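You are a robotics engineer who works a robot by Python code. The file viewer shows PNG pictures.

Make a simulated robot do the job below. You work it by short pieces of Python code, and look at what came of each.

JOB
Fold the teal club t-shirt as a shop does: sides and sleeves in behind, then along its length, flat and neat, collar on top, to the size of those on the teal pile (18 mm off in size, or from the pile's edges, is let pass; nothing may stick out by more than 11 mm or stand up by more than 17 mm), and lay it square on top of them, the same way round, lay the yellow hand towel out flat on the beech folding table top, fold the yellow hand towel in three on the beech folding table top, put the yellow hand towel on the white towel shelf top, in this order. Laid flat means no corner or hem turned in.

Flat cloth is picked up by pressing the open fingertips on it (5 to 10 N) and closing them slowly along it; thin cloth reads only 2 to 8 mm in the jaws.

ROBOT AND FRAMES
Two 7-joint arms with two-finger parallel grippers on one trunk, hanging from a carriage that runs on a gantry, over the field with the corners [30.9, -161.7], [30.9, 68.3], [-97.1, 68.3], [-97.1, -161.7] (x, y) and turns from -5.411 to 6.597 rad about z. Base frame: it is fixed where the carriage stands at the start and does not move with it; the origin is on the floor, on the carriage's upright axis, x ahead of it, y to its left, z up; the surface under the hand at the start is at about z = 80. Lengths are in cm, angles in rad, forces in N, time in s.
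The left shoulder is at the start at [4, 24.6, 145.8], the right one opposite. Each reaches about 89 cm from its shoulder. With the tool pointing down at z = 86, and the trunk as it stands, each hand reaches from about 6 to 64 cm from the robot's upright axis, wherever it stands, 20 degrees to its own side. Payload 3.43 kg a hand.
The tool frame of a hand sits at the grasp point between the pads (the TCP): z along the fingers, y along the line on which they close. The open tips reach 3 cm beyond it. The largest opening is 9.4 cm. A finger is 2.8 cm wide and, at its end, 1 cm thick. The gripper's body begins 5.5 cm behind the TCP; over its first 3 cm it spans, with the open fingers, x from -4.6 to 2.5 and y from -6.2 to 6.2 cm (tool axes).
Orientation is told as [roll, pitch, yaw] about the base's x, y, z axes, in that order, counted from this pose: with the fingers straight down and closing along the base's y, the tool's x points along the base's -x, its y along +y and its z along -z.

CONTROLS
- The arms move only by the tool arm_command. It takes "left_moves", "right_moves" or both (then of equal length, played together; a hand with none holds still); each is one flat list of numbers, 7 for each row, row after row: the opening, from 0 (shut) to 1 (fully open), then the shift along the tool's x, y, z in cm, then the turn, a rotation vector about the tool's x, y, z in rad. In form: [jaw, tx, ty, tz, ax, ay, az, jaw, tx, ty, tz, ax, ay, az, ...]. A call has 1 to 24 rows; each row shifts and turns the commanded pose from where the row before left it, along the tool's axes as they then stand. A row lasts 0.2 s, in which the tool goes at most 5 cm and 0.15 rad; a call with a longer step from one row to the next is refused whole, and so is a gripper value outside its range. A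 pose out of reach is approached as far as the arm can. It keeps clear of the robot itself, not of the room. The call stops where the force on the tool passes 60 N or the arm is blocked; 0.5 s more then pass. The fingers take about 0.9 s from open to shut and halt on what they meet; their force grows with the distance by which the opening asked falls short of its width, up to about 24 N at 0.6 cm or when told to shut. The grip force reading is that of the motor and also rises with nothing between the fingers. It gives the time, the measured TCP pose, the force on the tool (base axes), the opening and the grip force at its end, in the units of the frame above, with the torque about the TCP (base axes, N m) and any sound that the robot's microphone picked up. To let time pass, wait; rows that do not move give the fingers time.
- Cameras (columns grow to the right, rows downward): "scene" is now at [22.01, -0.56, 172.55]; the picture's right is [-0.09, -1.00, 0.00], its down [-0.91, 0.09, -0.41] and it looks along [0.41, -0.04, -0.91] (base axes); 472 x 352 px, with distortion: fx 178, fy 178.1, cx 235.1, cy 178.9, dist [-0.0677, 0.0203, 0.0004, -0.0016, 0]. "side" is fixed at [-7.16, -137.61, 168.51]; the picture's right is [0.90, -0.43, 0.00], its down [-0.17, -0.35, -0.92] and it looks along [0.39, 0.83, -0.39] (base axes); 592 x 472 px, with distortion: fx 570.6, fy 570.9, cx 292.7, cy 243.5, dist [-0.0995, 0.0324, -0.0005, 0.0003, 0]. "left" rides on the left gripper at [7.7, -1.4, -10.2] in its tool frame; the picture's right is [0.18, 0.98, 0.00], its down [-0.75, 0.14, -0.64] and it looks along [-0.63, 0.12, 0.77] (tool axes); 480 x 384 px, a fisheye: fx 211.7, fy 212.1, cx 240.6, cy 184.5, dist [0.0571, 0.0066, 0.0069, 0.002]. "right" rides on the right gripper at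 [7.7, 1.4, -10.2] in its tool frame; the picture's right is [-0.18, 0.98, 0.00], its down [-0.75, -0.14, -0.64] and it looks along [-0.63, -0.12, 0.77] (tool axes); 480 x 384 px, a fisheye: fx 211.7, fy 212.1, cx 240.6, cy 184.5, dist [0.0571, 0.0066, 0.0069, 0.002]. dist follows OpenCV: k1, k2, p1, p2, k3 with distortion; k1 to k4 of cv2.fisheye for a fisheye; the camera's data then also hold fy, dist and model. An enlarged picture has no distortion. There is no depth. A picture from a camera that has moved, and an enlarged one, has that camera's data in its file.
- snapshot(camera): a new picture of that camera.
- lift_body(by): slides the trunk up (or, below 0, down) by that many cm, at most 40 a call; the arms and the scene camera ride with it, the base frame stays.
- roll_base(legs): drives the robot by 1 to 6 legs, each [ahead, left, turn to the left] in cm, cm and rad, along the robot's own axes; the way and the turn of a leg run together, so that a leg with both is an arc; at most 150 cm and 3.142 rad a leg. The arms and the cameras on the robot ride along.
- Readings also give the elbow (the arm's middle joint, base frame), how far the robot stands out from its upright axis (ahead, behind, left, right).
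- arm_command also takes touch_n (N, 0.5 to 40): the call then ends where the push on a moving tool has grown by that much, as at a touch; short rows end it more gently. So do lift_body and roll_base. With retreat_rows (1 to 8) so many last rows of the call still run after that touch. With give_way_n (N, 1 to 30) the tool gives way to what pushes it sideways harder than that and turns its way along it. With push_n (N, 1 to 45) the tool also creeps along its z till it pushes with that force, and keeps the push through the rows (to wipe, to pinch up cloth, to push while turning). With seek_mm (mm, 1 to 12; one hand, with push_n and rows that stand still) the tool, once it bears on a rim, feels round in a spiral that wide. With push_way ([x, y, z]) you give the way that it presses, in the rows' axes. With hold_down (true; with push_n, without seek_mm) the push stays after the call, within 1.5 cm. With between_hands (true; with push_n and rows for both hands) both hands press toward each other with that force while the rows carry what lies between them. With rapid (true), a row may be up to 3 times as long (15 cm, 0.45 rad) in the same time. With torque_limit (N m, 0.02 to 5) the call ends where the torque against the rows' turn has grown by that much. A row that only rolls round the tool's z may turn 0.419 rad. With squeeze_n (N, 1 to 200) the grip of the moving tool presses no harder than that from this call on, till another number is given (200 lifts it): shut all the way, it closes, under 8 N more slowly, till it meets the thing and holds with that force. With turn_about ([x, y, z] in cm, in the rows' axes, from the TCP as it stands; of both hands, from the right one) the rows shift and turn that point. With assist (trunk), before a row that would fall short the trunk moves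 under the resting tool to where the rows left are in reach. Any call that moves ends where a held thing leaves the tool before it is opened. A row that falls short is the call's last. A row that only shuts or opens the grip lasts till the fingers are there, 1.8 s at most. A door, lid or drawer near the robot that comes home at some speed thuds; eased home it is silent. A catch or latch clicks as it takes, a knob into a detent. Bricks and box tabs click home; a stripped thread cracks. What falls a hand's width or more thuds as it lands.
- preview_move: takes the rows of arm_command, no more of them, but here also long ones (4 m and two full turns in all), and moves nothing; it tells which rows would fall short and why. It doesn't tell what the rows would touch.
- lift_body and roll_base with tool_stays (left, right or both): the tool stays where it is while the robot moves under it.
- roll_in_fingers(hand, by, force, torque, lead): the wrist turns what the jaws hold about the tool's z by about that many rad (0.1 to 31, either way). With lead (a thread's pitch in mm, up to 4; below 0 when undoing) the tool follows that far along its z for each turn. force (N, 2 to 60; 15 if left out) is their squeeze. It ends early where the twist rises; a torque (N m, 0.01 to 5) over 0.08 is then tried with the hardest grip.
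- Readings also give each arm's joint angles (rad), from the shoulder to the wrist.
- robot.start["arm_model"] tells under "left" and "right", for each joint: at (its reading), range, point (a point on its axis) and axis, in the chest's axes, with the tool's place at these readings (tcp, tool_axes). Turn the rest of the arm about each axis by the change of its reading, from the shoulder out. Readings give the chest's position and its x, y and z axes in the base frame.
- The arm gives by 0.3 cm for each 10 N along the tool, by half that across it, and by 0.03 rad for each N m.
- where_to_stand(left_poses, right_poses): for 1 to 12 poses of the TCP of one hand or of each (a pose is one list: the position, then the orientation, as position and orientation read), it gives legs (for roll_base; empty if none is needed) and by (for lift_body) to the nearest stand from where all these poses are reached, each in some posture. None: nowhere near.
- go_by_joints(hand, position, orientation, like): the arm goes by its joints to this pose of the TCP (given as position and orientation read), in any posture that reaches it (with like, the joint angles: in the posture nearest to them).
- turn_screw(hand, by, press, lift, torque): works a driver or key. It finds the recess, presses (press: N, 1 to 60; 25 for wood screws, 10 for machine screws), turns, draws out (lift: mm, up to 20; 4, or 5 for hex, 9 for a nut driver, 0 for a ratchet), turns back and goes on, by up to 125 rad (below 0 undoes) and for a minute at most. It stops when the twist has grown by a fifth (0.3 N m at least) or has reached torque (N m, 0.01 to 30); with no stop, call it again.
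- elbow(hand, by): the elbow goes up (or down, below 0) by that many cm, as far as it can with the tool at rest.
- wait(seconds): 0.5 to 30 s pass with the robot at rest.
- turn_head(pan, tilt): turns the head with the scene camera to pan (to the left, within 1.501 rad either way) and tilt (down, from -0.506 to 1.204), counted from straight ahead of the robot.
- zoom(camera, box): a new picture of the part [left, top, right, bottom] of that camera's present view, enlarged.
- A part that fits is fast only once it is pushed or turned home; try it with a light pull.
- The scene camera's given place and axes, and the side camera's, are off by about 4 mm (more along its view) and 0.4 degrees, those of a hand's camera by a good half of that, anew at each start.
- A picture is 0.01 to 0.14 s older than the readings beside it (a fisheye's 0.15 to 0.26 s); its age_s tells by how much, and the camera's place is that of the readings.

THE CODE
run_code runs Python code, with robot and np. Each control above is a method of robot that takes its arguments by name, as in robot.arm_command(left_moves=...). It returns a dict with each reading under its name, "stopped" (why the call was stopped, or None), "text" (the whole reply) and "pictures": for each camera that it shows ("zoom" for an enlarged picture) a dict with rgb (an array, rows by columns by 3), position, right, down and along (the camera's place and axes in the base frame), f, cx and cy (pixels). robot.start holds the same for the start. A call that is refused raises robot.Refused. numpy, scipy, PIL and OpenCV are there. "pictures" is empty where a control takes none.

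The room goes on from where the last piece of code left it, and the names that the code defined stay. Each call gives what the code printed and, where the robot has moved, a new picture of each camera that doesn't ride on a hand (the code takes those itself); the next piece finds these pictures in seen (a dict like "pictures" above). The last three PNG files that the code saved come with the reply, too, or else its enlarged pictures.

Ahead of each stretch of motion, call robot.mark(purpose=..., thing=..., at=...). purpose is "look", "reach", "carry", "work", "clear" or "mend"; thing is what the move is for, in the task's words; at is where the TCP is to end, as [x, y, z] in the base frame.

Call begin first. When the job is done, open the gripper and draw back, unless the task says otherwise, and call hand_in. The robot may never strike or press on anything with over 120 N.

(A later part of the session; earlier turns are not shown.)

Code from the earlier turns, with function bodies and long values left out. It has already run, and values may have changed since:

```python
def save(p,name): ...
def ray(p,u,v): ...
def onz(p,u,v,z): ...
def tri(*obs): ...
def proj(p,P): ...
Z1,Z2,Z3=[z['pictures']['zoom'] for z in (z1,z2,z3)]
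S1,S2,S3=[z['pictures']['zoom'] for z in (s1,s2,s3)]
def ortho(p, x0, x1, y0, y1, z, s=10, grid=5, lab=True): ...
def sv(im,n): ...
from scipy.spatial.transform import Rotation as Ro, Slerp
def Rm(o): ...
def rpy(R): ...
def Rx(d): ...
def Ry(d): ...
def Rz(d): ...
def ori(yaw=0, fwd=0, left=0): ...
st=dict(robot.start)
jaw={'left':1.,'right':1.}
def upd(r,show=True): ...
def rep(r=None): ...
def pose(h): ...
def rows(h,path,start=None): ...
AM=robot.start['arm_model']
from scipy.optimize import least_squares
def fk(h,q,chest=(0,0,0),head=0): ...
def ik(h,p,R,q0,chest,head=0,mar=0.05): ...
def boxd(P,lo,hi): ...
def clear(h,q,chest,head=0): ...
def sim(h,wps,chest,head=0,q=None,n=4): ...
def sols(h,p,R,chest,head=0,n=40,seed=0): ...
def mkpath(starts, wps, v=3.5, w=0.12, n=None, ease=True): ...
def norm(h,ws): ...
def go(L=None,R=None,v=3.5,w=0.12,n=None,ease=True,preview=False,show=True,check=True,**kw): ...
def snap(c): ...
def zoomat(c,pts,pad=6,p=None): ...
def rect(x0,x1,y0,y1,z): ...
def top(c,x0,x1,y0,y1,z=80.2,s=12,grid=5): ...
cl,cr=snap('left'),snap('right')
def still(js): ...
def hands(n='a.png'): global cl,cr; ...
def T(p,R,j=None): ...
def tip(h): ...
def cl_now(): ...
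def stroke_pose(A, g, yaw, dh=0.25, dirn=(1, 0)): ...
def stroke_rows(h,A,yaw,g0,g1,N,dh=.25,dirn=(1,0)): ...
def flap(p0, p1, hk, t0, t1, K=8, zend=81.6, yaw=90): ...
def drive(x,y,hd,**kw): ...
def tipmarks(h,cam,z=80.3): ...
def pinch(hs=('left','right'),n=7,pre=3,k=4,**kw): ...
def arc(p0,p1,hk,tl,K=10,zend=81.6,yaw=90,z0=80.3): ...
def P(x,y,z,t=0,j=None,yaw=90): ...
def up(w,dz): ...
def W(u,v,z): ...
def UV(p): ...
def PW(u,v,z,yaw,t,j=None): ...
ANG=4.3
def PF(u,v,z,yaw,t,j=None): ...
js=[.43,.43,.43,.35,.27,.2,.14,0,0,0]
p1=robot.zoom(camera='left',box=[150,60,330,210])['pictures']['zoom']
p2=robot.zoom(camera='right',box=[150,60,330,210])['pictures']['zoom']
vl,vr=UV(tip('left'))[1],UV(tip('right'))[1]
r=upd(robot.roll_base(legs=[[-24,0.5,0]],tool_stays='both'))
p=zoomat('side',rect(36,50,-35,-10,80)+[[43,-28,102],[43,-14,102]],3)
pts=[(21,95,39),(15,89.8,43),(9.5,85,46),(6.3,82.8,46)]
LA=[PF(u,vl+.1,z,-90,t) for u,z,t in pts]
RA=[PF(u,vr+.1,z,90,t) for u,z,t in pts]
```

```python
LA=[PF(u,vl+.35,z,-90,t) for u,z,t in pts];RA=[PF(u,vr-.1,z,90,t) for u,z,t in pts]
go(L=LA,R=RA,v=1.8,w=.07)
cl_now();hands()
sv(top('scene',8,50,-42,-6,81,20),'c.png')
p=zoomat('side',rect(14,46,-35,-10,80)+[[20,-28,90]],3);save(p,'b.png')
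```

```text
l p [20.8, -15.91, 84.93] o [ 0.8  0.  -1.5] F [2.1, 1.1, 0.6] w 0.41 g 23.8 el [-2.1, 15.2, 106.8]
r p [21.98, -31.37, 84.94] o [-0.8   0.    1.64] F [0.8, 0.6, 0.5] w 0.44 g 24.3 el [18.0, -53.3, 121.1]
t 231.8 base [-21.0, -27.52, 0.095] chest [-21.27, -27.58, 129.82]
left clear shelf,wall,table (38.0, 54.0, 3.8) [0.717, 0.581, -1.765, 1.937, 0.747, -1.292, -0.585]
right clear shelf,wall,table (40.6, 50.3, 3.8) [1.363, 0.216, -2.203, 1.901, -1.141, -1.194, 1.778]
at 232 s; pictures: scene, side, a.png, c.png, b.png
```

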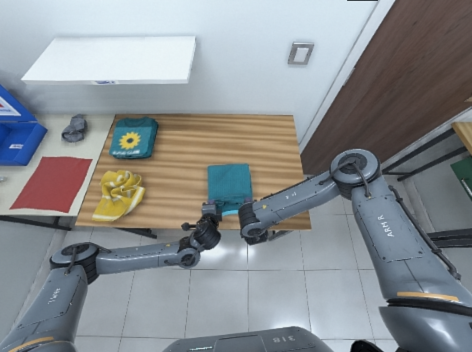

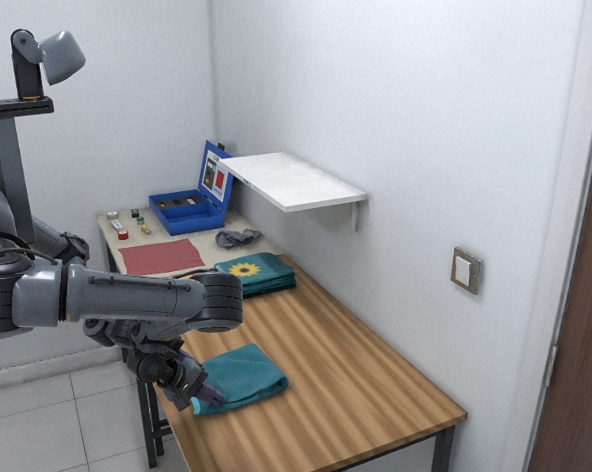

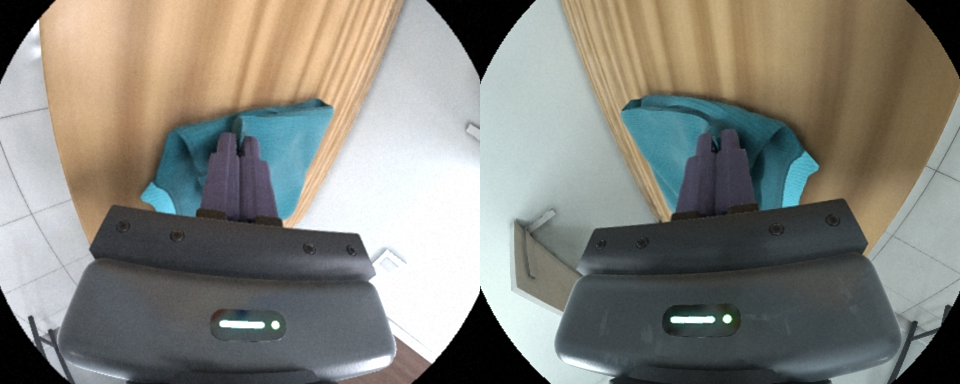

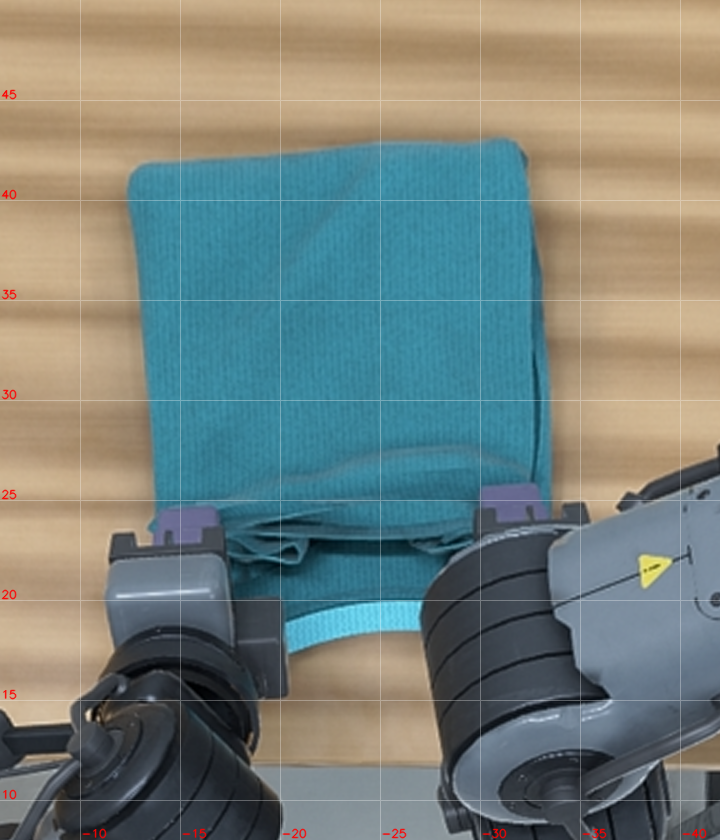

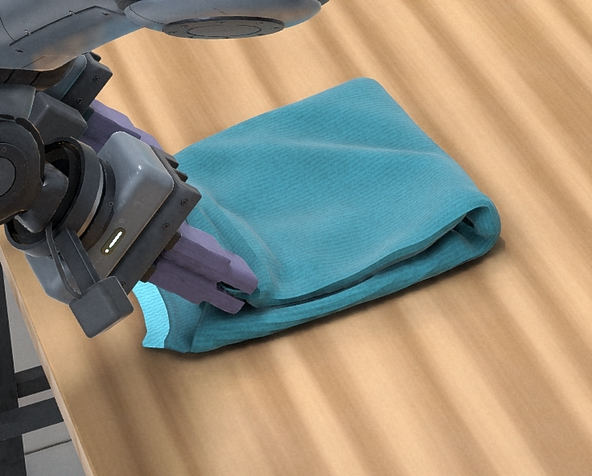

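```python
go(L=[PF(4.8,vl+.2,82.6,-90,46)],R=[PF(4.8,vr-.35,82.6,90,46)],v=.7,show=False)
sv(top('scene',8,50,-42,-6,81,20),'a.png')
robot.mark(purpose='clear',thing='teal club t-shirt hem',at=[16,-16,88])
go(L=[PF(4.6,vl+.2,83.0,-90,46,.27)],R=[PF(4.6,vr-.35,83.0,90,46,.27)],n=3,show=False)
go(L=[PF(2,vl+.2,83.8,-90,42,.35),PF(-0.5,vl+.5,86.5,-90,24,.5)],R=[PF(2,vr-.35,83.8,90,42,.35),PF(-0.5,vr-.5,86.5,90,24,.5)],v=1.5,w=.08)
cl_now();hands('d.png')
sv(top('scene',8,50,-42,-6,81,20),'c.png')
p=zoomat('side',rect(14,46,-35,-10,80)+[[20,-28,86]],3);save(p,'b.png')
```

```text
l p [14.99, -16.21, 89.26] o [ 0.41  0.   -1.5 ] F [-0.5, 2.0, -0.1] w 4.62 g 0.0 el [-12.4, 11.2, 99.6]
r p [16.05, -32.26, 89.25] o [-0.42 -0.    1.66] F [-0.2, 0.0, 0.4] w 4.69 g 0.1 el [18.7, -55.8, 126.2]
t 236.8 base [-21.0, -27.52, 0.095] chest [-21.28, -27.59, 129.79]
left clear shelf,wall,table (37.4, 56.4, 11.6) [0.234, 0.478, -1.101, 2.15, 0.656, -1.653, -1.093]
right clear shelf,wall,table (40.0, 49.6, 11.4) [1.508, 0.298, -2.082, 2.126, -1.251, -0.733, 1.843]
at 237 s; pictures: scene, side, d.png, c.png, b.png
```

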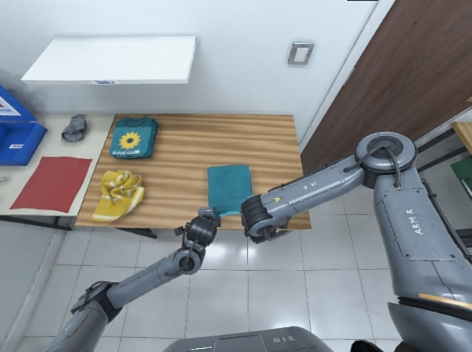

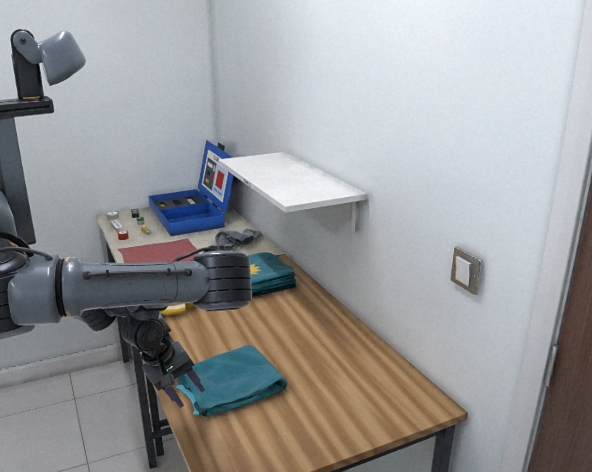

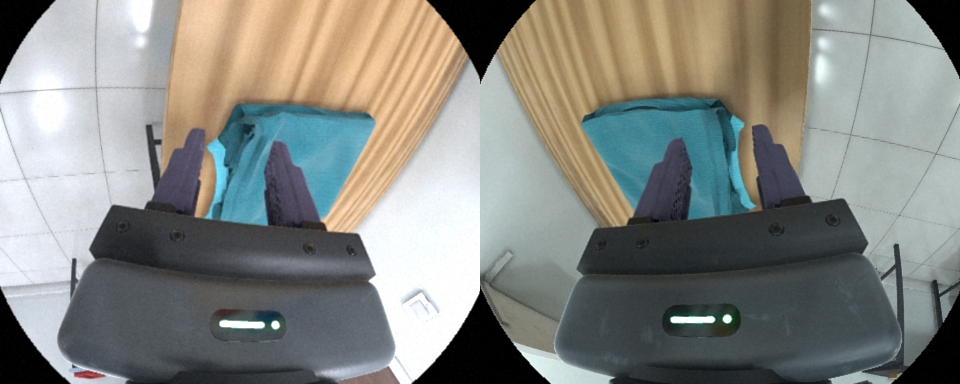

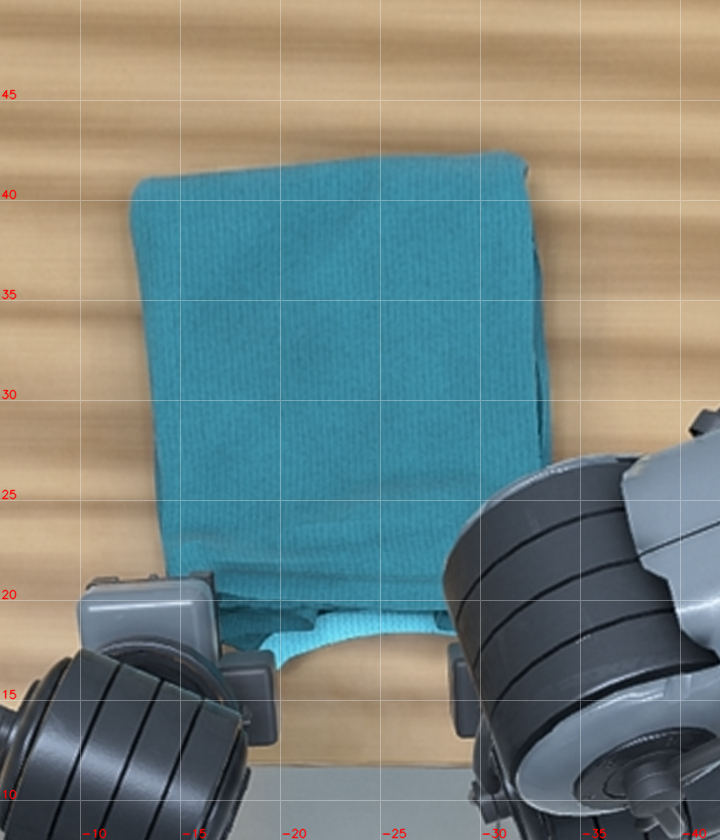

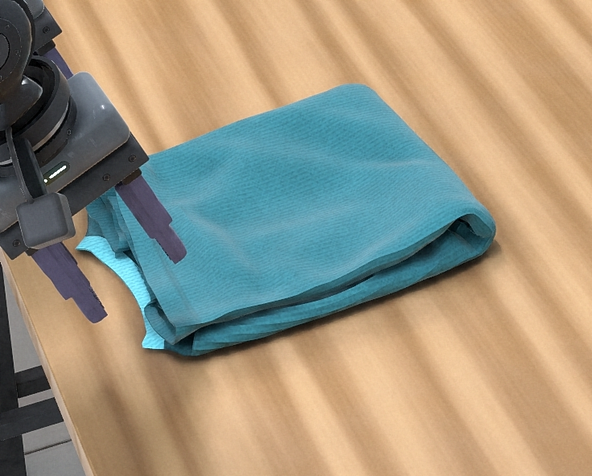

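```python
p1=robot.zoom(camera='left',box=[180,85,320,215])['pictures']['zoom'];p2=robot.zoom(camera='right',box=[160,85,300,215])['pictures']['zoom']
sv(np.hstack([p1['rgb'],p2['rgb']]),'a.png')
sv(np.hstack([ortho(cl,12,30,-26,-10,81,30,2),ortho(cr,12,30,-38,-22,81,30,2)]),'b.png')
p=zoomat('side',rect(15,26,-35,-26,80)+[[20,-28,83]],2);save(p,'c.png')
```

```text
at 237 s; pictures: a.png, b.png, c.png
```

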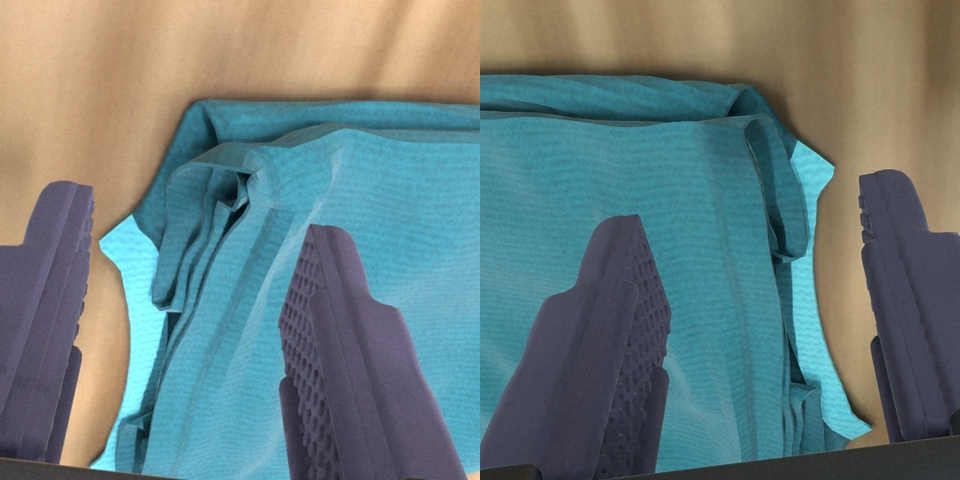

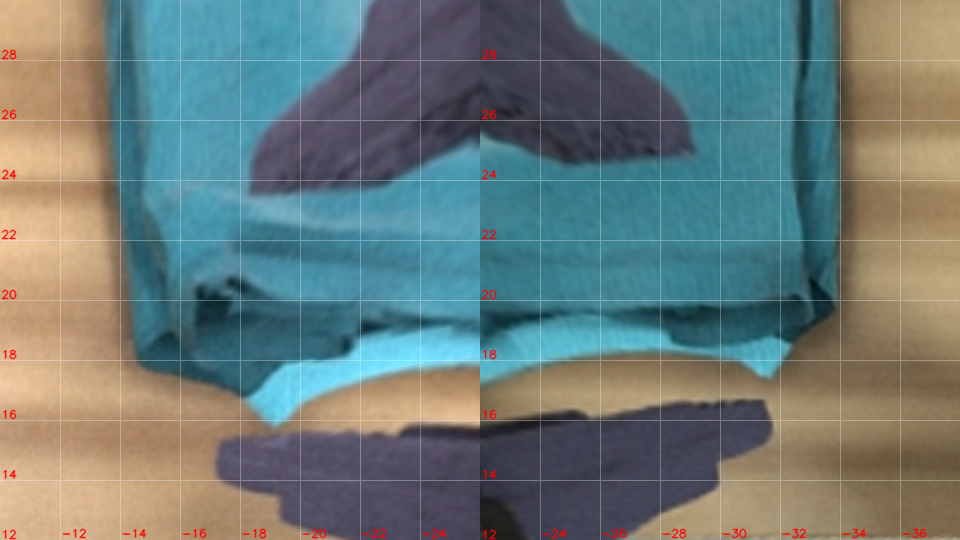

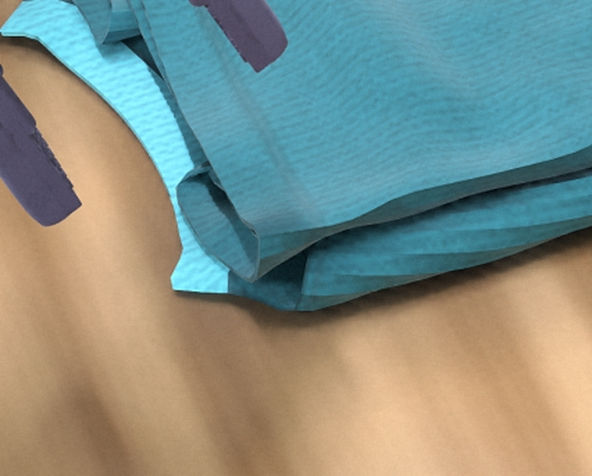

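```python
robot.mark(purpose='mend',thing='teal club t-shirt: stroke the hem corner flat',at=[20.5,-16.2,84])
AL=[25.2,-16.8,81.6];dL=(-.99,.12);yL=-97
wl=stroke_pose(AL,1.3,yL,.2,dL)
go(L=[up(wl,3.0),wl],v=1.8,w=.12,show=False)
r=upd(robot.arm_command(left_moves=still([jaw['left']]*5),push_n=8))
r=upd(robot.arm_command(left_moves=stroke_rows('left',AL,yL,1.3,7.6,12,.2,dL),push_n=8));jaw.update(left=7.6/9.4)
p,_=pose('left')
robot.mark(purpose='reach',thing='teal club t-shirt fold end',at=[39,-15.5,84])
go(L=[(p+[0,0,2.3],),PF(8,7.5,86.5,-90,3,.55)],R=[PF(3,-7.8,86.6,90,14,.52),PF(8,-7.5,86.5,90,3,.55)],v=2)
cl_now();hands('a.png')
sv(top('scene',8,50,-42,-6,81,20),'c.png')
p1=robot.zoom(camera='left',box=[100,60,300,215])['pictures']['zoom'];save(p1,'b.png')
```

```text
l p [24.32, -16.72, 84.06] o [-0.09  0.   -1.69] F [0.1, 1.6, 4.7] w 1.16 g 0.3 el [-7.0, -4.4, 98.3]
r p [16.1, -32.27, 89.23] o [-0.42 -0.    1.66] F [0.2, -0.3, -1.7] w 4.69 g 0.1 el [18.7, -55.8, 126.2]
t 240.5 base [-21.0, -27.52, 0.095] chest [-21.25, -27.58, 129.8]
l p [21.2, -16.29, 83.85] o [-0.01 -0.   -1.69] F [3.5, 0.7, 8.0] w 7.65 g 0.8 el [-10.9, -2.5, 96.9]
r p [16.16, -32.27, 89.24] o [-0.42 -0.    1.66] F [1.1, -0.5, -0.3] w 4.69 g 0.2 el [18.7, -55.8, 126.2]
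t 244.0 base [-20.99, -27.52, 0.095] chest [-21.21, -27.58, 129.8]
l p [24.26, -15.89, 89.14] o [ 0.04  0.01 -1.5 ] F [-1.4, 0.9, -0.1] w 5.2 g 0.0 el [-7.2, -1.7, 98.2]
r p [25.52, -30.85, 89.47] o [-0.05  0.    1.64] F [0.4, 0.4, -0.6] w 5.1 g 0.0 el [18.7, -56.6, 127.1]
t 246.0 base [-21.0, -27.52, 0.095] chest [-21.29, -27.59, 129.79]
left clear shelf,wall,table (23.9, 43.9, 13.2) [0.302, 0.047, -0.623, 1.707, 0.527, -1.946, -1.496]
right clear shelf,wall,table (27.2, 42.9, 13.5) [1.522, 0.328, -1.943, 1.649, -1.178, -0.127, 1.342]
at 246 s; pictures: scene, side, a.png, c.png, b.png
```

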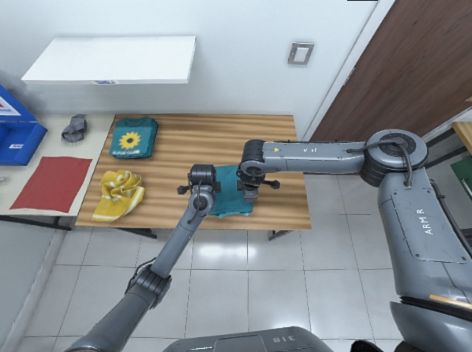

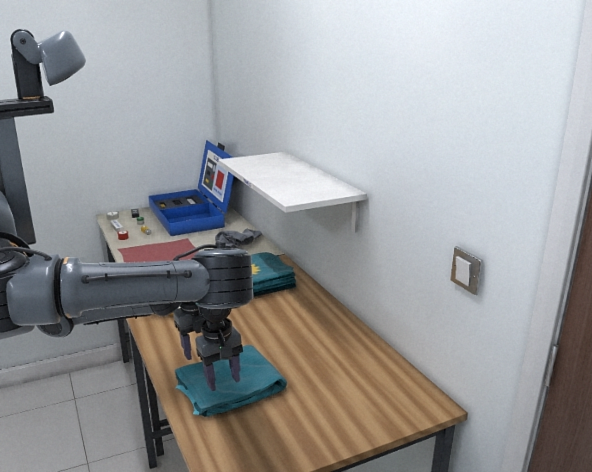

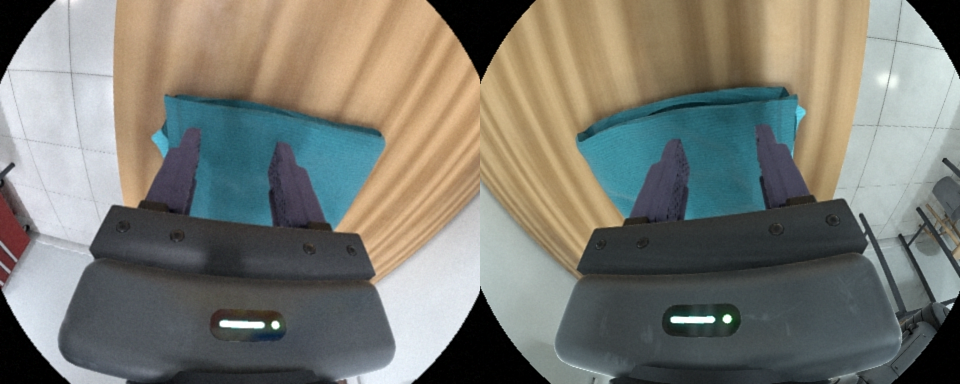

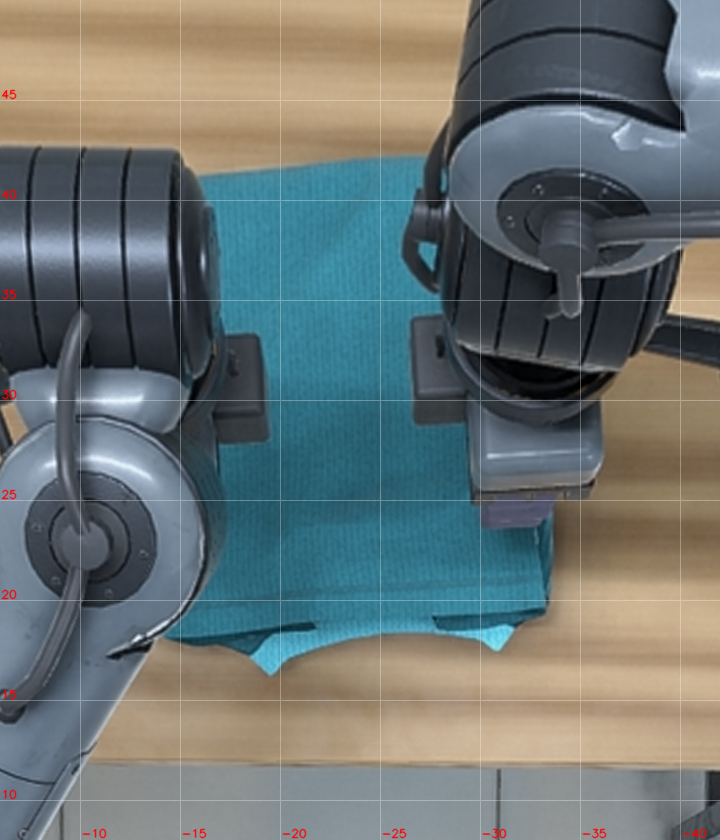

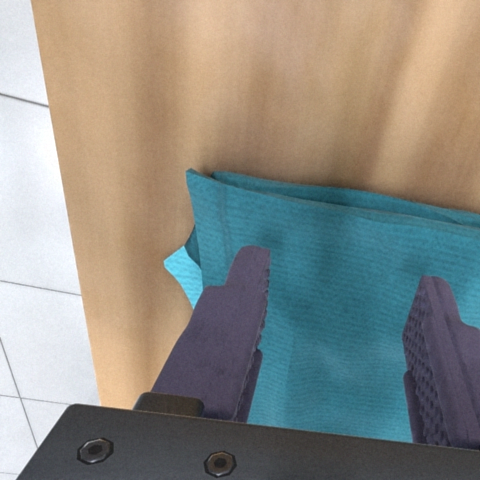

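```python
r=upd(robot.roll_base(legs=[[13.5,0,0]]));cl_now();hands('a.png')
sv(np.hstack([ortho(cl,28,46,-24,-8,81,30,2),ortho(cr,28,46,-37,-21,81,30,2)]),'b.png')
print(tipmarks('left',cl,81),tipmarks('right',cr,81))
p=zoomat('side',rect(14,46,-35,-10,80)+[[20,-28,84]],3);save(p,'c.png');PK=p
```

```text
l p [37.45, -14.71, 89.13] o [ 0.04  0.01 -1.5 ] F [-0.7, 0.3, 0.7] w 5.2 g 0.1 el [6.0, -0.4, 98.2]
r p [38.7, -29.7, 89.44] o [-0.05  0.    1.64] F [0.5, -1.2, 0.0] w 5.1 g 0.0 el [31.8, -55.4, 127.0]
t 247.7 base [-8.34, -26.03, 0.097] chest [-8.13, -26.31, 129.79]
left clear shelf,wall,table (12.1, 30.7, 11.6) [0.302, 0.047, -0.623, 1.707, 0.527, -1.946, -1.497]
right clear shelf,wall,table (17.2, 29.7, 13.4) [1.522, 0.328, -1.944, 1.646, -1.178, -0.126, 1.339]
[[34.78, -15.79], [42.03, -15.44]] [[43.29, -28.11], [36.05, -28.78]]
at 248 s; pictures: scene, side, a.png, b.png, c.png
```

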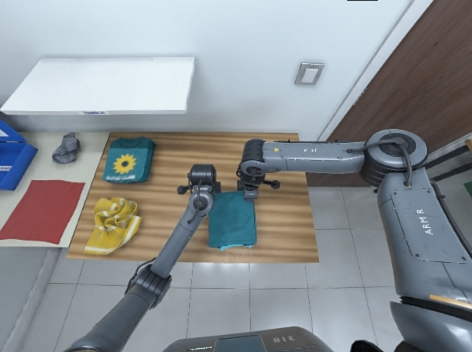

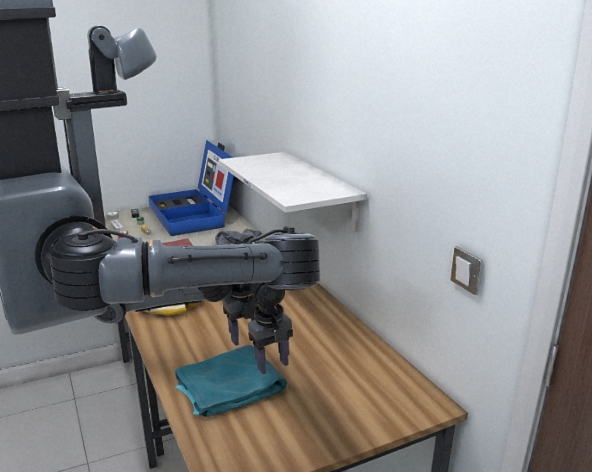

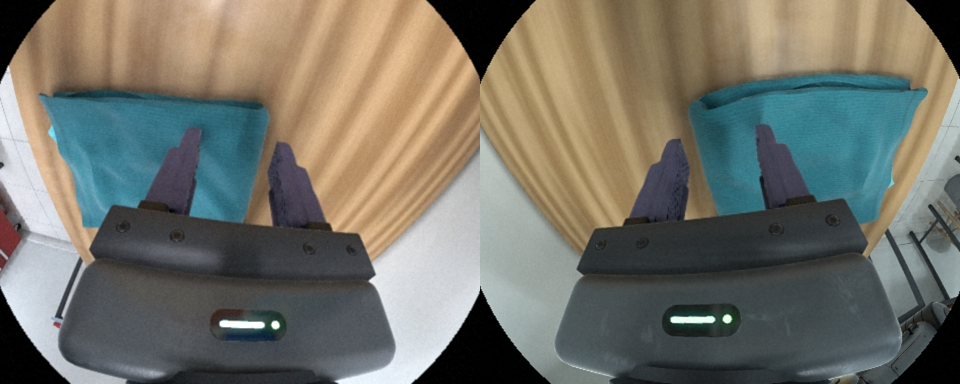

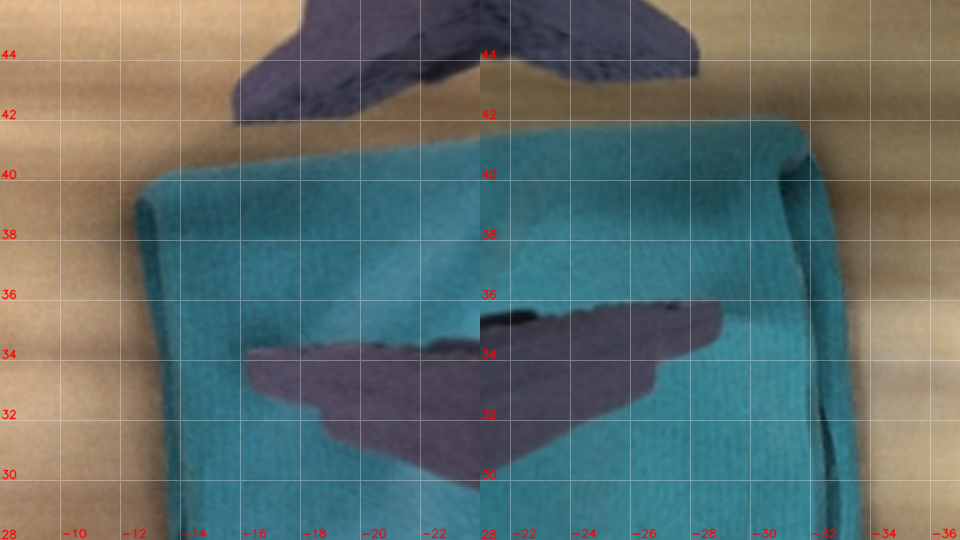

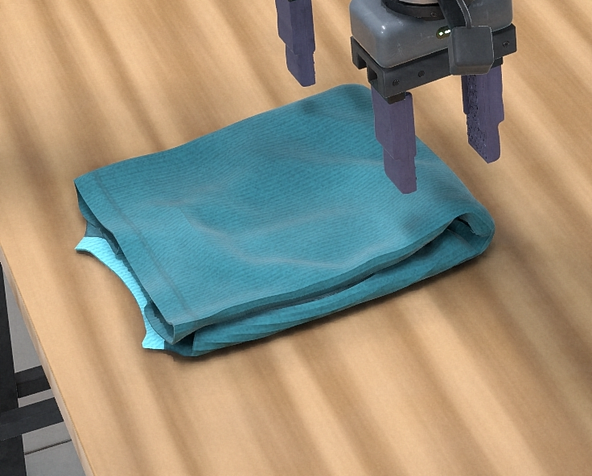

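```python
dU=(np.cos(np.radians(4.3)),np.sin(np.radians(4.3)))
BL,BR=[35.25,-15.2,81.1],[36.4,-29.95,81.1]
wl,wr=stroke_pose(BL,5.2,-85.7,-.7,dU),stroke_pose(BR,5.2,94.3,-.7,dU)
el,er=stroke_pose(BL,2.0,-85.7,-.7,dU),stroke_pose(BR,2.0,94.3,-.7,dU)
go(L=[up(wl,3),wl,el],R=[up(wr,3),wr,er],v=1.5,preview=True)
```

```text
PREVIEW 7 every row is in reach
at 248 s; pictures: scene, side
```

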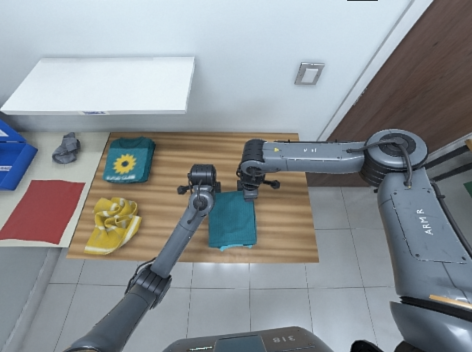

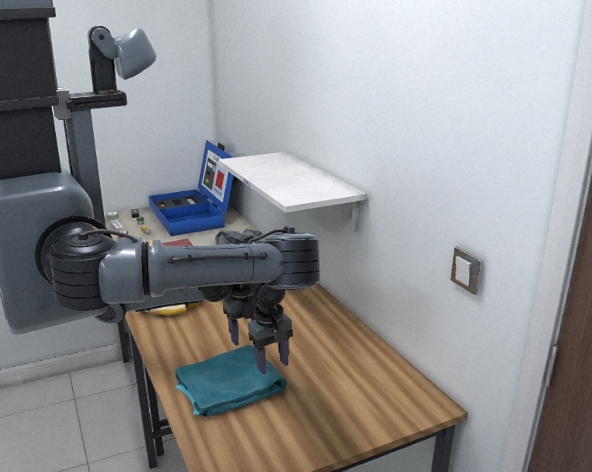

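```python
go(L=[up(wl,3),wl],R=[up(wr,3),wr],v=1.4,show=False)
r=upd(robot.arm_command(left_moves=still([jaw['left']]*4),right_moves=still([jaw['right']]*4),push_n=7))
p1=robot.zoom(camera='left',box=[150,60,330,210])['pictures']['zoom'];p2=robot.zoom(camera='right',box=[150,60,330,210])['pictures']['zoom']
sv(np.hstack([p1['rgb'],p2['rgb']]),'a.png')
ml=stroke_rows('left',BL,-85.7,5.2,2.0,8,-.7,dU)+still([.14,0,0]);mr=stroke_rows('right',BR,94.3,5.2,2.0,8,-.7,dU)+still([.14,0,0])
r=upd(robot.arm_command(left_moves=ml,right_moves=mr,push_n=7));jaw.update(left=0.,right=0.)
p1=robot.zoom(camera='left',box=[150,60,330,210])['pictures']['zoom'];p2=robot.zoom(camera='right',box=[150,60,330,210])['pictures']['zoom']
sv(np.hstack([p1['rgb'],p2['rgb']]),'b.png')
p=zoomat('side',rect(14,46,-35,-10,80)+[[20,-28,84]],3);save(p,'c.png')
```

```text
l p [38.74, -14.95, 83.56] o [-0.11  0.   -1.5 ] F [0.2, 1.1, 5.6] w 5.2 g 0.3 el [7.2, -4.0, 98.7]
r p [39.89, -29.67, 83.56] o [0.12 0.   1.65] F [0.6, -0.7, 5.9] w 5.1 g 0.7 el [31.6, -52.2, 123.1]
t 250.7 base [-8.3, -26.02, 0.097] chest [-8.02, -26.29, 129.8]
l p [37.58, -15.14, 83.58] o [-0.24 -0.   -1.5 ] F [0.6, -0.9, 8.4] w 1.05 g 23.3 el [7.9, -4.6, 99.1]
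r p [38.77, -29.75, 83.69] o [0.24 0.   1.64] F [0.5, -0.4, 8.5] w 0.95 g 23.4 el [31.5, -51.1, 122.7]
t 254.3 base [-8.3, -26.02, 0.097] chest [-8.0, -26.31, 129.8]
at 254 s; pictures: scene, side, a.png, b.png, c.png
```

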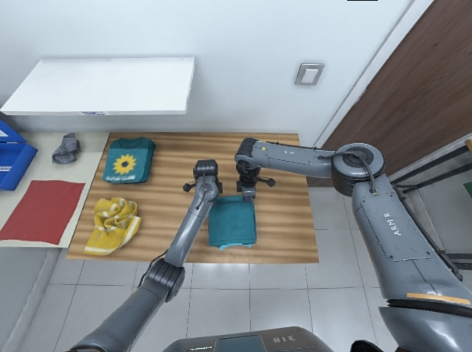

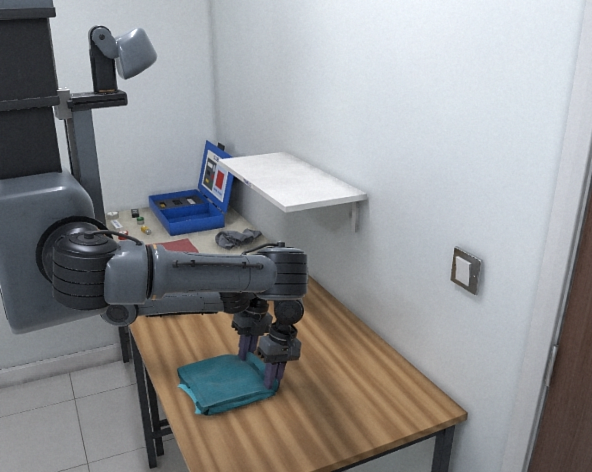

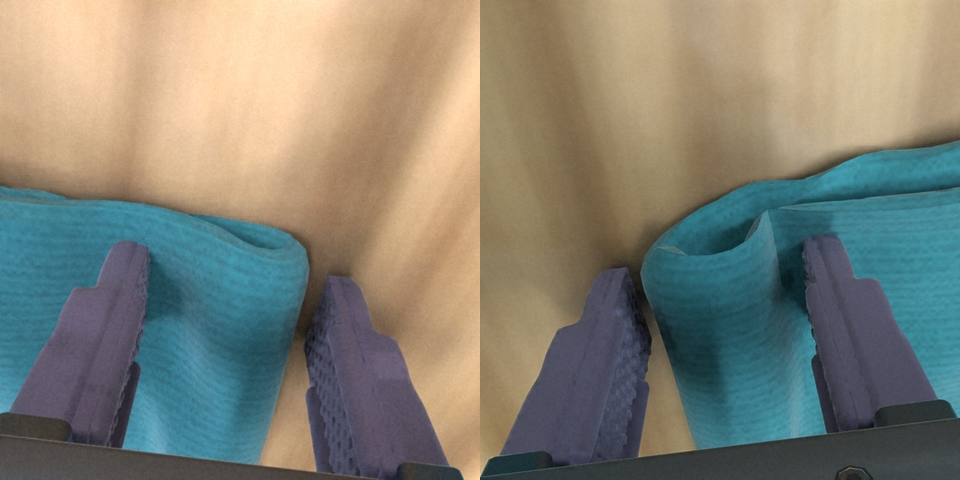

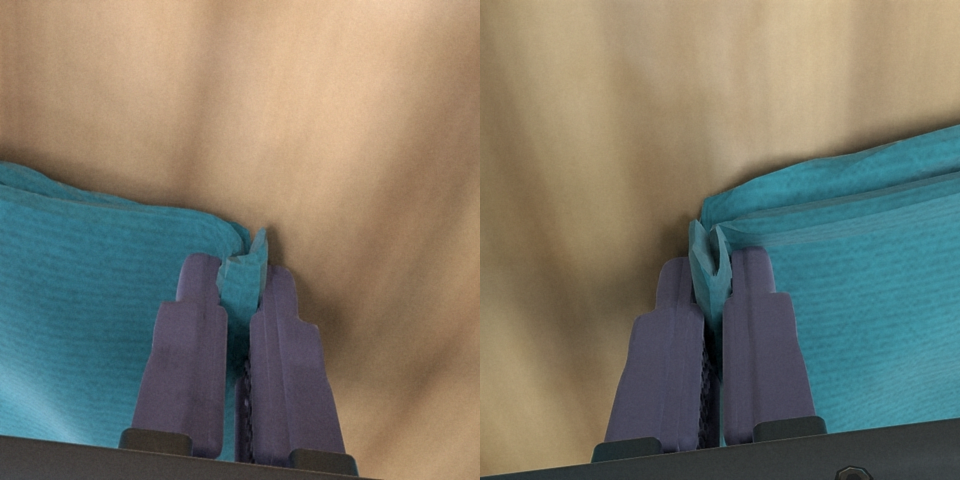

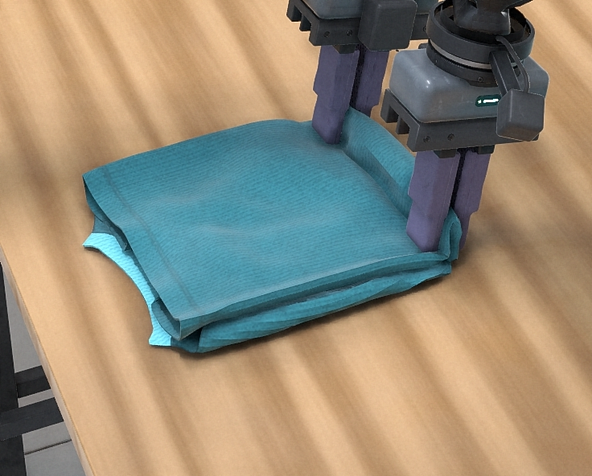

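```python
tl,tr=tip('left'),tip('right');print(tl,tr)
def PG(t0,du,z,yaw,t,dv=0,j=None):
    a=np.radians(ANG);return T([t0[0]+du*np.cos(a)-dv*np.sin(a),t0[1]+du*np.sin(a)+dv*np.cos(a),z],Rz(ANG)@ori(yaw,t,0),j)
pts=[(-1,83.5,-3),(-1.5,90,15),(0,99,42),(3,110,72)]
LA=[PG(tl,u,z,-90,t,.1) for u,z,t in pts];RA=[PG(tr,u,z,90,t,-.1) for u,z,t in pts]
robot.mark(purpose='carry',thing='folded teal club t-shirt',at=[46,34.5,90])
go(L=LA,R=RA,v=2.0,w=.075)
cl_now();hands()
p=zoomat('side',rect(32,48,-35,-10,84)+[[40,-28,112],[40,-14,112]],3);save(p,'b.png');HS=p
p=zoomat('scene',rect(34,46,-35,-10,84)+[[40,-33,110],[40,-12,110]],3);save(p,'c.png')
```

```text
[ 36.87268156 -15.20548151  80.66531086] [ 38.06752378 -29.80151589  80.77385987]
PREVIEW 22 right hand would fall short: row 21, 22 (row 21: joint 2, 5 at its end (1 is at the shoulder); short by 1.1 cm and 0.052 rad; another posture of the arm reaches the last pose; with assist the robot looks for a place from which the rows are in reach)
Traceback (most recent call last):
  File "code73", line 8, in <module>
    go(L=LA,R=RA,v=2.0,w=.075)
    ~~^^^^^^^^^^^^^^^^^^^^^^^^
  File "code10", line 36, in go
    raise RuntimeError('not in reach')
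RuntimeError: not in reach
at 254 s; pictures: scene, side
```

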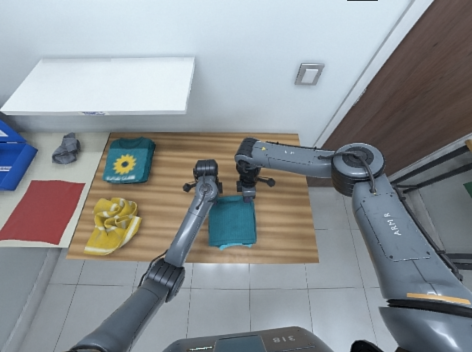

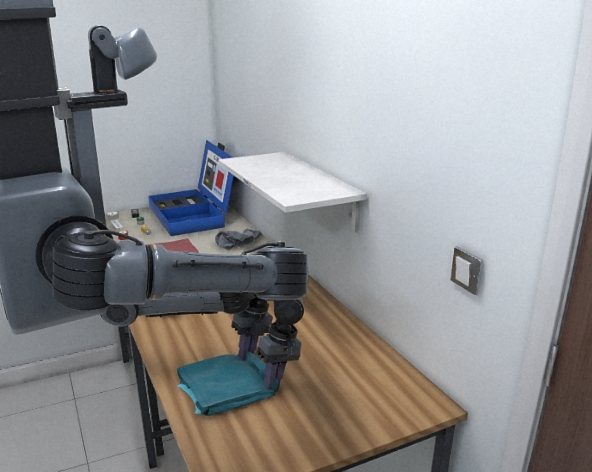

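```python
pts=[(-1,83.5,-3),(-1.5,90,14),(0,98,34),(3,105,50)]
LA=[PG(tl,u,z,-90,t,.1) for u,z,t in pts];RA=[PG(tr,u,z,90,t,-.1) for u,z,t in pts]
go(L=LA,R=RA,v=2.0,w=.075)
cl_now();hands()
p=zoomat('side',rect(32,48,-35,-10,80)+[[40,-28,108],[40,-14,108]],3);save(p,'b.png');HS=p
p=zoomat('scene',rect(34,46,-35,-10,80)+[[40,-33,104],[40,-12,104]],3);save(p,'c.png')
```

```text
l p [37.27, -15.09, 106.58] o [ 0.87  0.   -1.49] F [-0.2, -0.1, -1.0] w 0.88 g 19.2 el [12.4, 16.3, 107.7]
r p [38.54, -29.9, 106.6] o [-0.87  0.    1.65] F [-0.1, 0.5, -2.2] w 0.88 g 21.2 el [28.5, -47.91, 145.2]
t 258.2 base [-8.31, -26.02, 0.097] chest [-8.08, -26.31, 129.76]
left clear shelf,wall,table (14.6, 38.1, 20.1) [0.71, 0.569, -1.206, 2.29, 0.33, -1.696, -0.648]
right clear shelf,wall,table (20.8, 37.0, 24.9) [2.098, 0.086, -2.22, 2.262, -1.269, -0.682, 2.204]
at 260 s; pictures: scene, side, a.png, b.png, c.png
```

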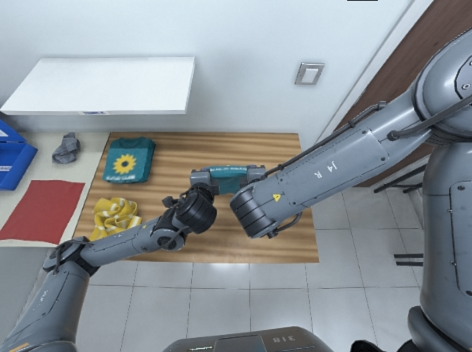

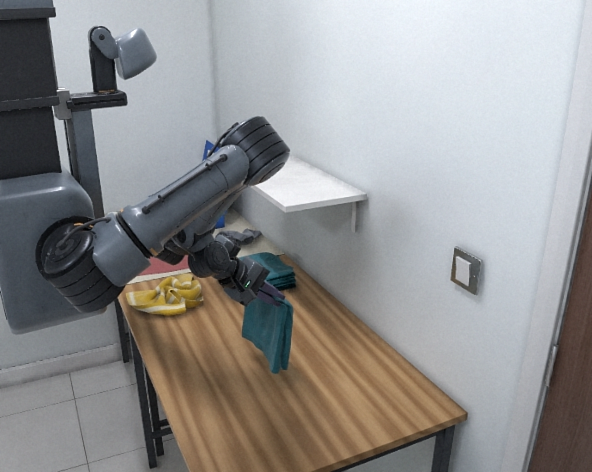

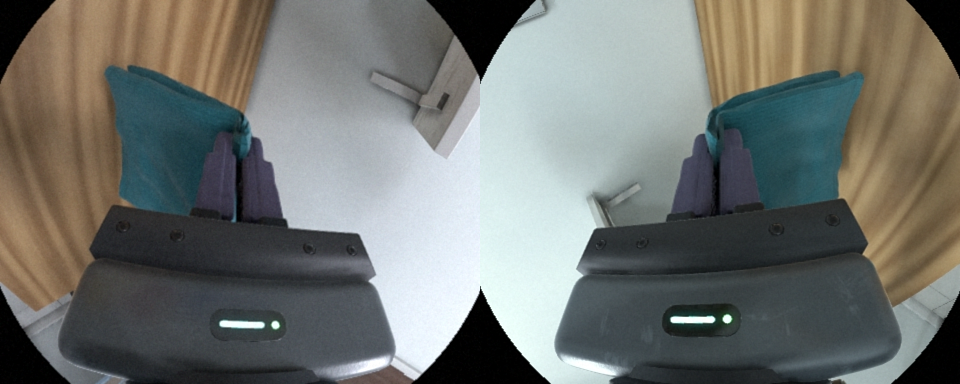

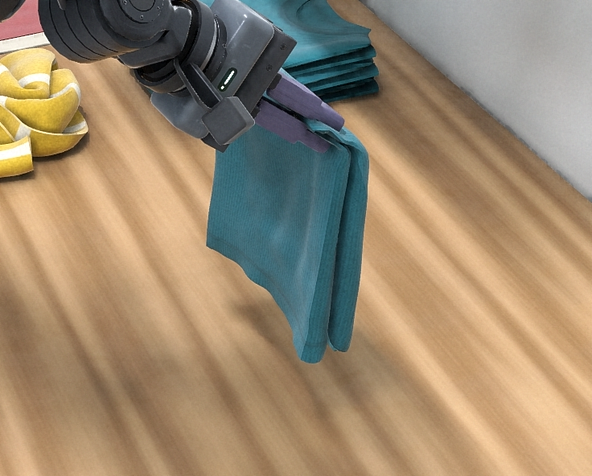

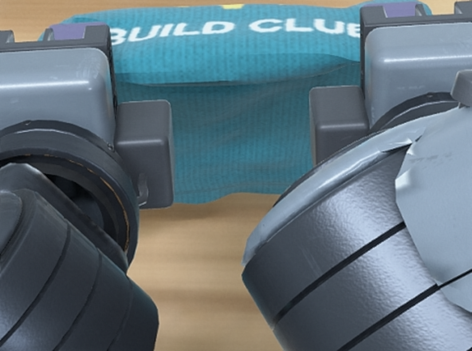

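```python
r=upd(robot.elbow(hand='right',by=-40));cl_now()
print('towel top',tri((Z3,235,75),(S2,420,115)),tri((Z3,205,140),(S2,352,160)))
assert st['right_elbow'][2]<118
r=upd(robot.lift_body(by=7))
r=drive(-6,26.8,np.radians(1.8));cl_now();hands()
p=zoomat('scene',rect(42,70,14,40,85)+rect(42,70,14,40,80),3);save(p,'c.png')
p=zoomat('side',rect(36,70,14,40,80)+[[40,18,114]],3);save(p,'b.png')
```

```text
l p [37.28, -15.09, 106.61] o [ 0.87  0.   -1.49] F [0.0, 0.0, -0.9] w 0.88 g 18.4 el [12.4, 16.3, 107.7]
r p [38.53, -29.89, 106.59] o [-0.87  0.    1.65] F [-0.8, 1.0, -1.4] w 0.88 g 21.0 el [30.6, -51.2, 140.5]
t 261.7 base [-8.3, -26.02, 0.097] chest [-8.07, -26.3, 129.81]
left clear shelf,wall,table (14.6, 38.1, 20.2) [0.709, 0.569, -1.206, 2.29, 0.33, -1.695, -0.648]
right clear shelf,wall,table (20.8, 37.0, 24.9) [1.937, 0.195, -2.068, 2.246, -1.461, -0.744, 2.155]
towel top (array([33.72, 24.57, 88.99]), [1.96, 1.96]) (array([29.33, 28.43, 85.06]), [0.7, 0.7])
Traceback (most recent call last):
  File "code75", line 4, in <module>
    assert st['right_elbow'][2]<118
           ^^^^^^^^^^^^^^^^^^^^^^^^
AssertionError
at 262 s; pictures: scene, side
```

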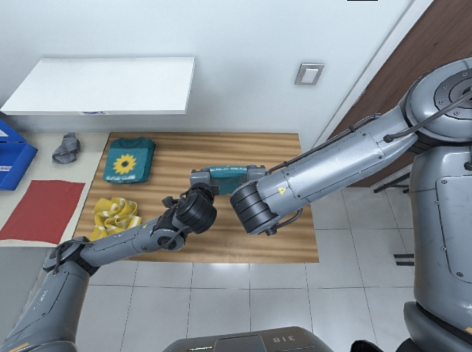

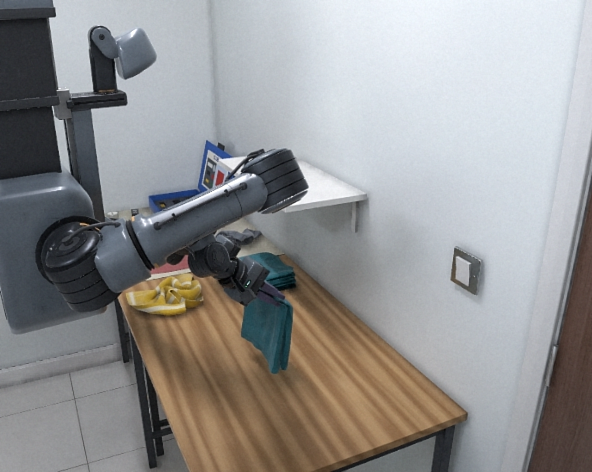

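```python
def swivel(h,w,c,q,hd=0,step=-2,n=25):
    rg=np.array(AM[h]['range']);q=np.array(q);z=fk(h,q,c,hd)[2][3][2]
    for i in range(n):
        z+=step
        f=lambda x:(lambda a:np.r_[a[0]-w[0],30*Ro.from_matrix(a[1]@w[1].T).as_rotvec(),.3*(a[2][3][2]-z),.05*(x-q)])(fk(h,x,c,hd))
        s=least_squares(f,np.clip(q,rg[:,0]+.021,rg[:,1]-.021),bounds=(rg[:,0]+.02,rg[:,1]-.02))
        if np.linalg.norm(s.fun[:7])>.15: break
        q=s.x
    print(' swivel end',q.round(2),fk(h,q,c,hd)[2][3].round(0));return q
for bx,xt,t in ((-26,44,70),(-22,44,70),(-18,45,80),(-22,44,50)):
    c=(bx,26.8,136.8);h='right';print(bx,xt,t)
    w=T([xt,19.3,110],ori(90,t));q=sim(h,[w],c,0,n=4);q=swivel(h,w,c,q)
c=(-6,26.8,136.8)
for h,y,yw in(('left',34,-90),('right',19.3,90)):
    w=T([60,y,108.5],ori(yw,82));q,e=ik(h,w[0],w[1],np.array([.5,.2,-.4,1.7,-.3,-.6,-1.2]),c)
    q=sim(h,[w,T([70.5,y,107],ori(yw,85)),T([70,y,104],ori(yw,80)),T([60,y,96.5],ori(yw,66)),T([52,y,90.5],ori(yw,52)),T([48,y,88.5],ori(yw,46))],c,0,q,n=3)
```

```text
-26 44 70
r [ 41.2  19.3 111. ] err 0.0/0.0 q [ 1.82  0.19 -2.35  1.62 -0.56 -0.99  1.29] el [ 11.  -2. 143.] clr shelf,wall,table [12.2 36.9 26.2]
 swivel end [ 0.43  0.04 -0.63  1.61  0.61 -0.81 -1.54] [ -6.   3. 107.]
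-22 44 70
r [ 41.2  19.3 111. ] err 0.0/0.0 q [ 1.83  0.2  -2.33  1.75 -0.7  -1.08  1.43] el [ 15.  -2. 143.] clr shelf,wall,table [12.2 36.9 26.2]
 swivel end [ 0.33  0.04 -0.65  1.75  0.72 -0.82 -1.67] [ -5.   3. 105.]
-18 45 80
r [ 42.   19.3 110.5] err 0.0/0.0 q [ 1.79  0.05 -2.4   1.77 -1.06 -1.31  1.9 ] el [ 20.   2. 142.] clr shelf,wall,table [12.5 37.  24.2]
 swivel end [ 0.19  0.06 -0.67  1.82  0.72 -0.56 -1.68] [ -5.   2. 104.]
-22 44 50
r [ 41.7  19.3 111.9] err 0.0/0.0 q [ 1.75  0.35 -1.99  1.67 -0.94 -0.7   1.23] el [ 15.  -7. 141.] clr shelf,wall,table [ 9.1 33.8 30.2]
 swivel end [ 0.56  0.16 -0.7   1.73  0.42 -1.37 -1.27] [  2.  -1. 109.]
l [ 57.   34.  108.9] err 0.0/0.0 q [ 0.23  0.03 -0.63  1.68  0.65 -0.46 -1.6 ] el [  8.  51. 104.] clr shelf,wall,table [ 0.4 22.2 17.1]
l [ 67.5  34.  107.3] err 0.0/0.0 q [ 0.5  -0.02 -0.6   1.21  0.52 -0.29 -1.38] el [ 16.  49. 108.] clr shelf,wall,table [ 0.9 12.  17.9]
l [ 67.   34.  104.5] err 0.0/0.0 q [ 0.5   0.   -0.64  1.2   0.52 -0.36 -1.33] el [ 17.  50. 108.] clr shelf,wall,table [ 3.  12.  18.2]
l [57.3 34.  97.7] err 0.0/0.0 q [ 0.29  0.1  -0.72  1.48  0.59 -0.63 -1.37] el [ 10.  53. 105.] clr shelf,wall,table [ 6.1 14.8 13.5]
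l [49.6 34.  92.3] err 0.0/0.0 q [ 0.19  0.17 -0.79  1.61  0.63 -0.87 -1.36] el [  6.  55. 104.] clr shelf,wall,table [11.  22.3 10.3]
l [45.8 34.  90.6] err 0.0/0.0 q [ 0.17  0.23 -0.86  1.68  0.65 -0.99 -1.31] el [  6.  57. 104.] clr shelf,wall,table [15.3 27.1  9.5]
r [ 57.   19.3 108.9] err 0.0/0.0 q [ 0.23  0.04 -0.63  1.68  0.64 -0.46 -1.6 ] el [  8.   3. 104.] clr shelf,wall,table [ 0.4 22.2 17.1]
r [ 67.5  19.3 107.3] err 0.0/0.0 q [ 0.5  -0.01 -0.6   1.22  0.52 -0.29 -1.38] el [ 16.   4. 108.] clr shelf,wall,table [ 0.9 12.  17.9]
r [ 67.   19.3 104.5] err 0.0/0.0 q [ 0.5   0.01 -0.63  1.2   0.51 -0.36 -1.33] el [ 16.   4. 108.] clr shelf,wall,table [ 3.  12.  18.2]
r [57.3 19.3 97.7] err 0.0/0.0 q [ 0.29  0.11 -0.72  1.48  0.59 -0.63 -1.37] el [ 10.   1. 105.] clr shelf,wall,table [ 6.1 14.8 13.5]
r [49.6 19.3 92.3] err 0.0/0.0 q [ 0.19  0.17 -0.79  1.62  0.62 -0.87 -1.35] el [  6.  -2. 104.] clr shelf,wall,table [11.  22.3 10.3]
r [45.8 19.3 90.6] err 0.0/0.0 q [ 0.16  0.23 -0.85  1.68  0.64 -0.99 -1.3 ] el [  5.  -3. 104.] clr shelf,wall,table [15.3 27.1  9.5]
at 262 s; pictures: none, as the robot has not moved
```

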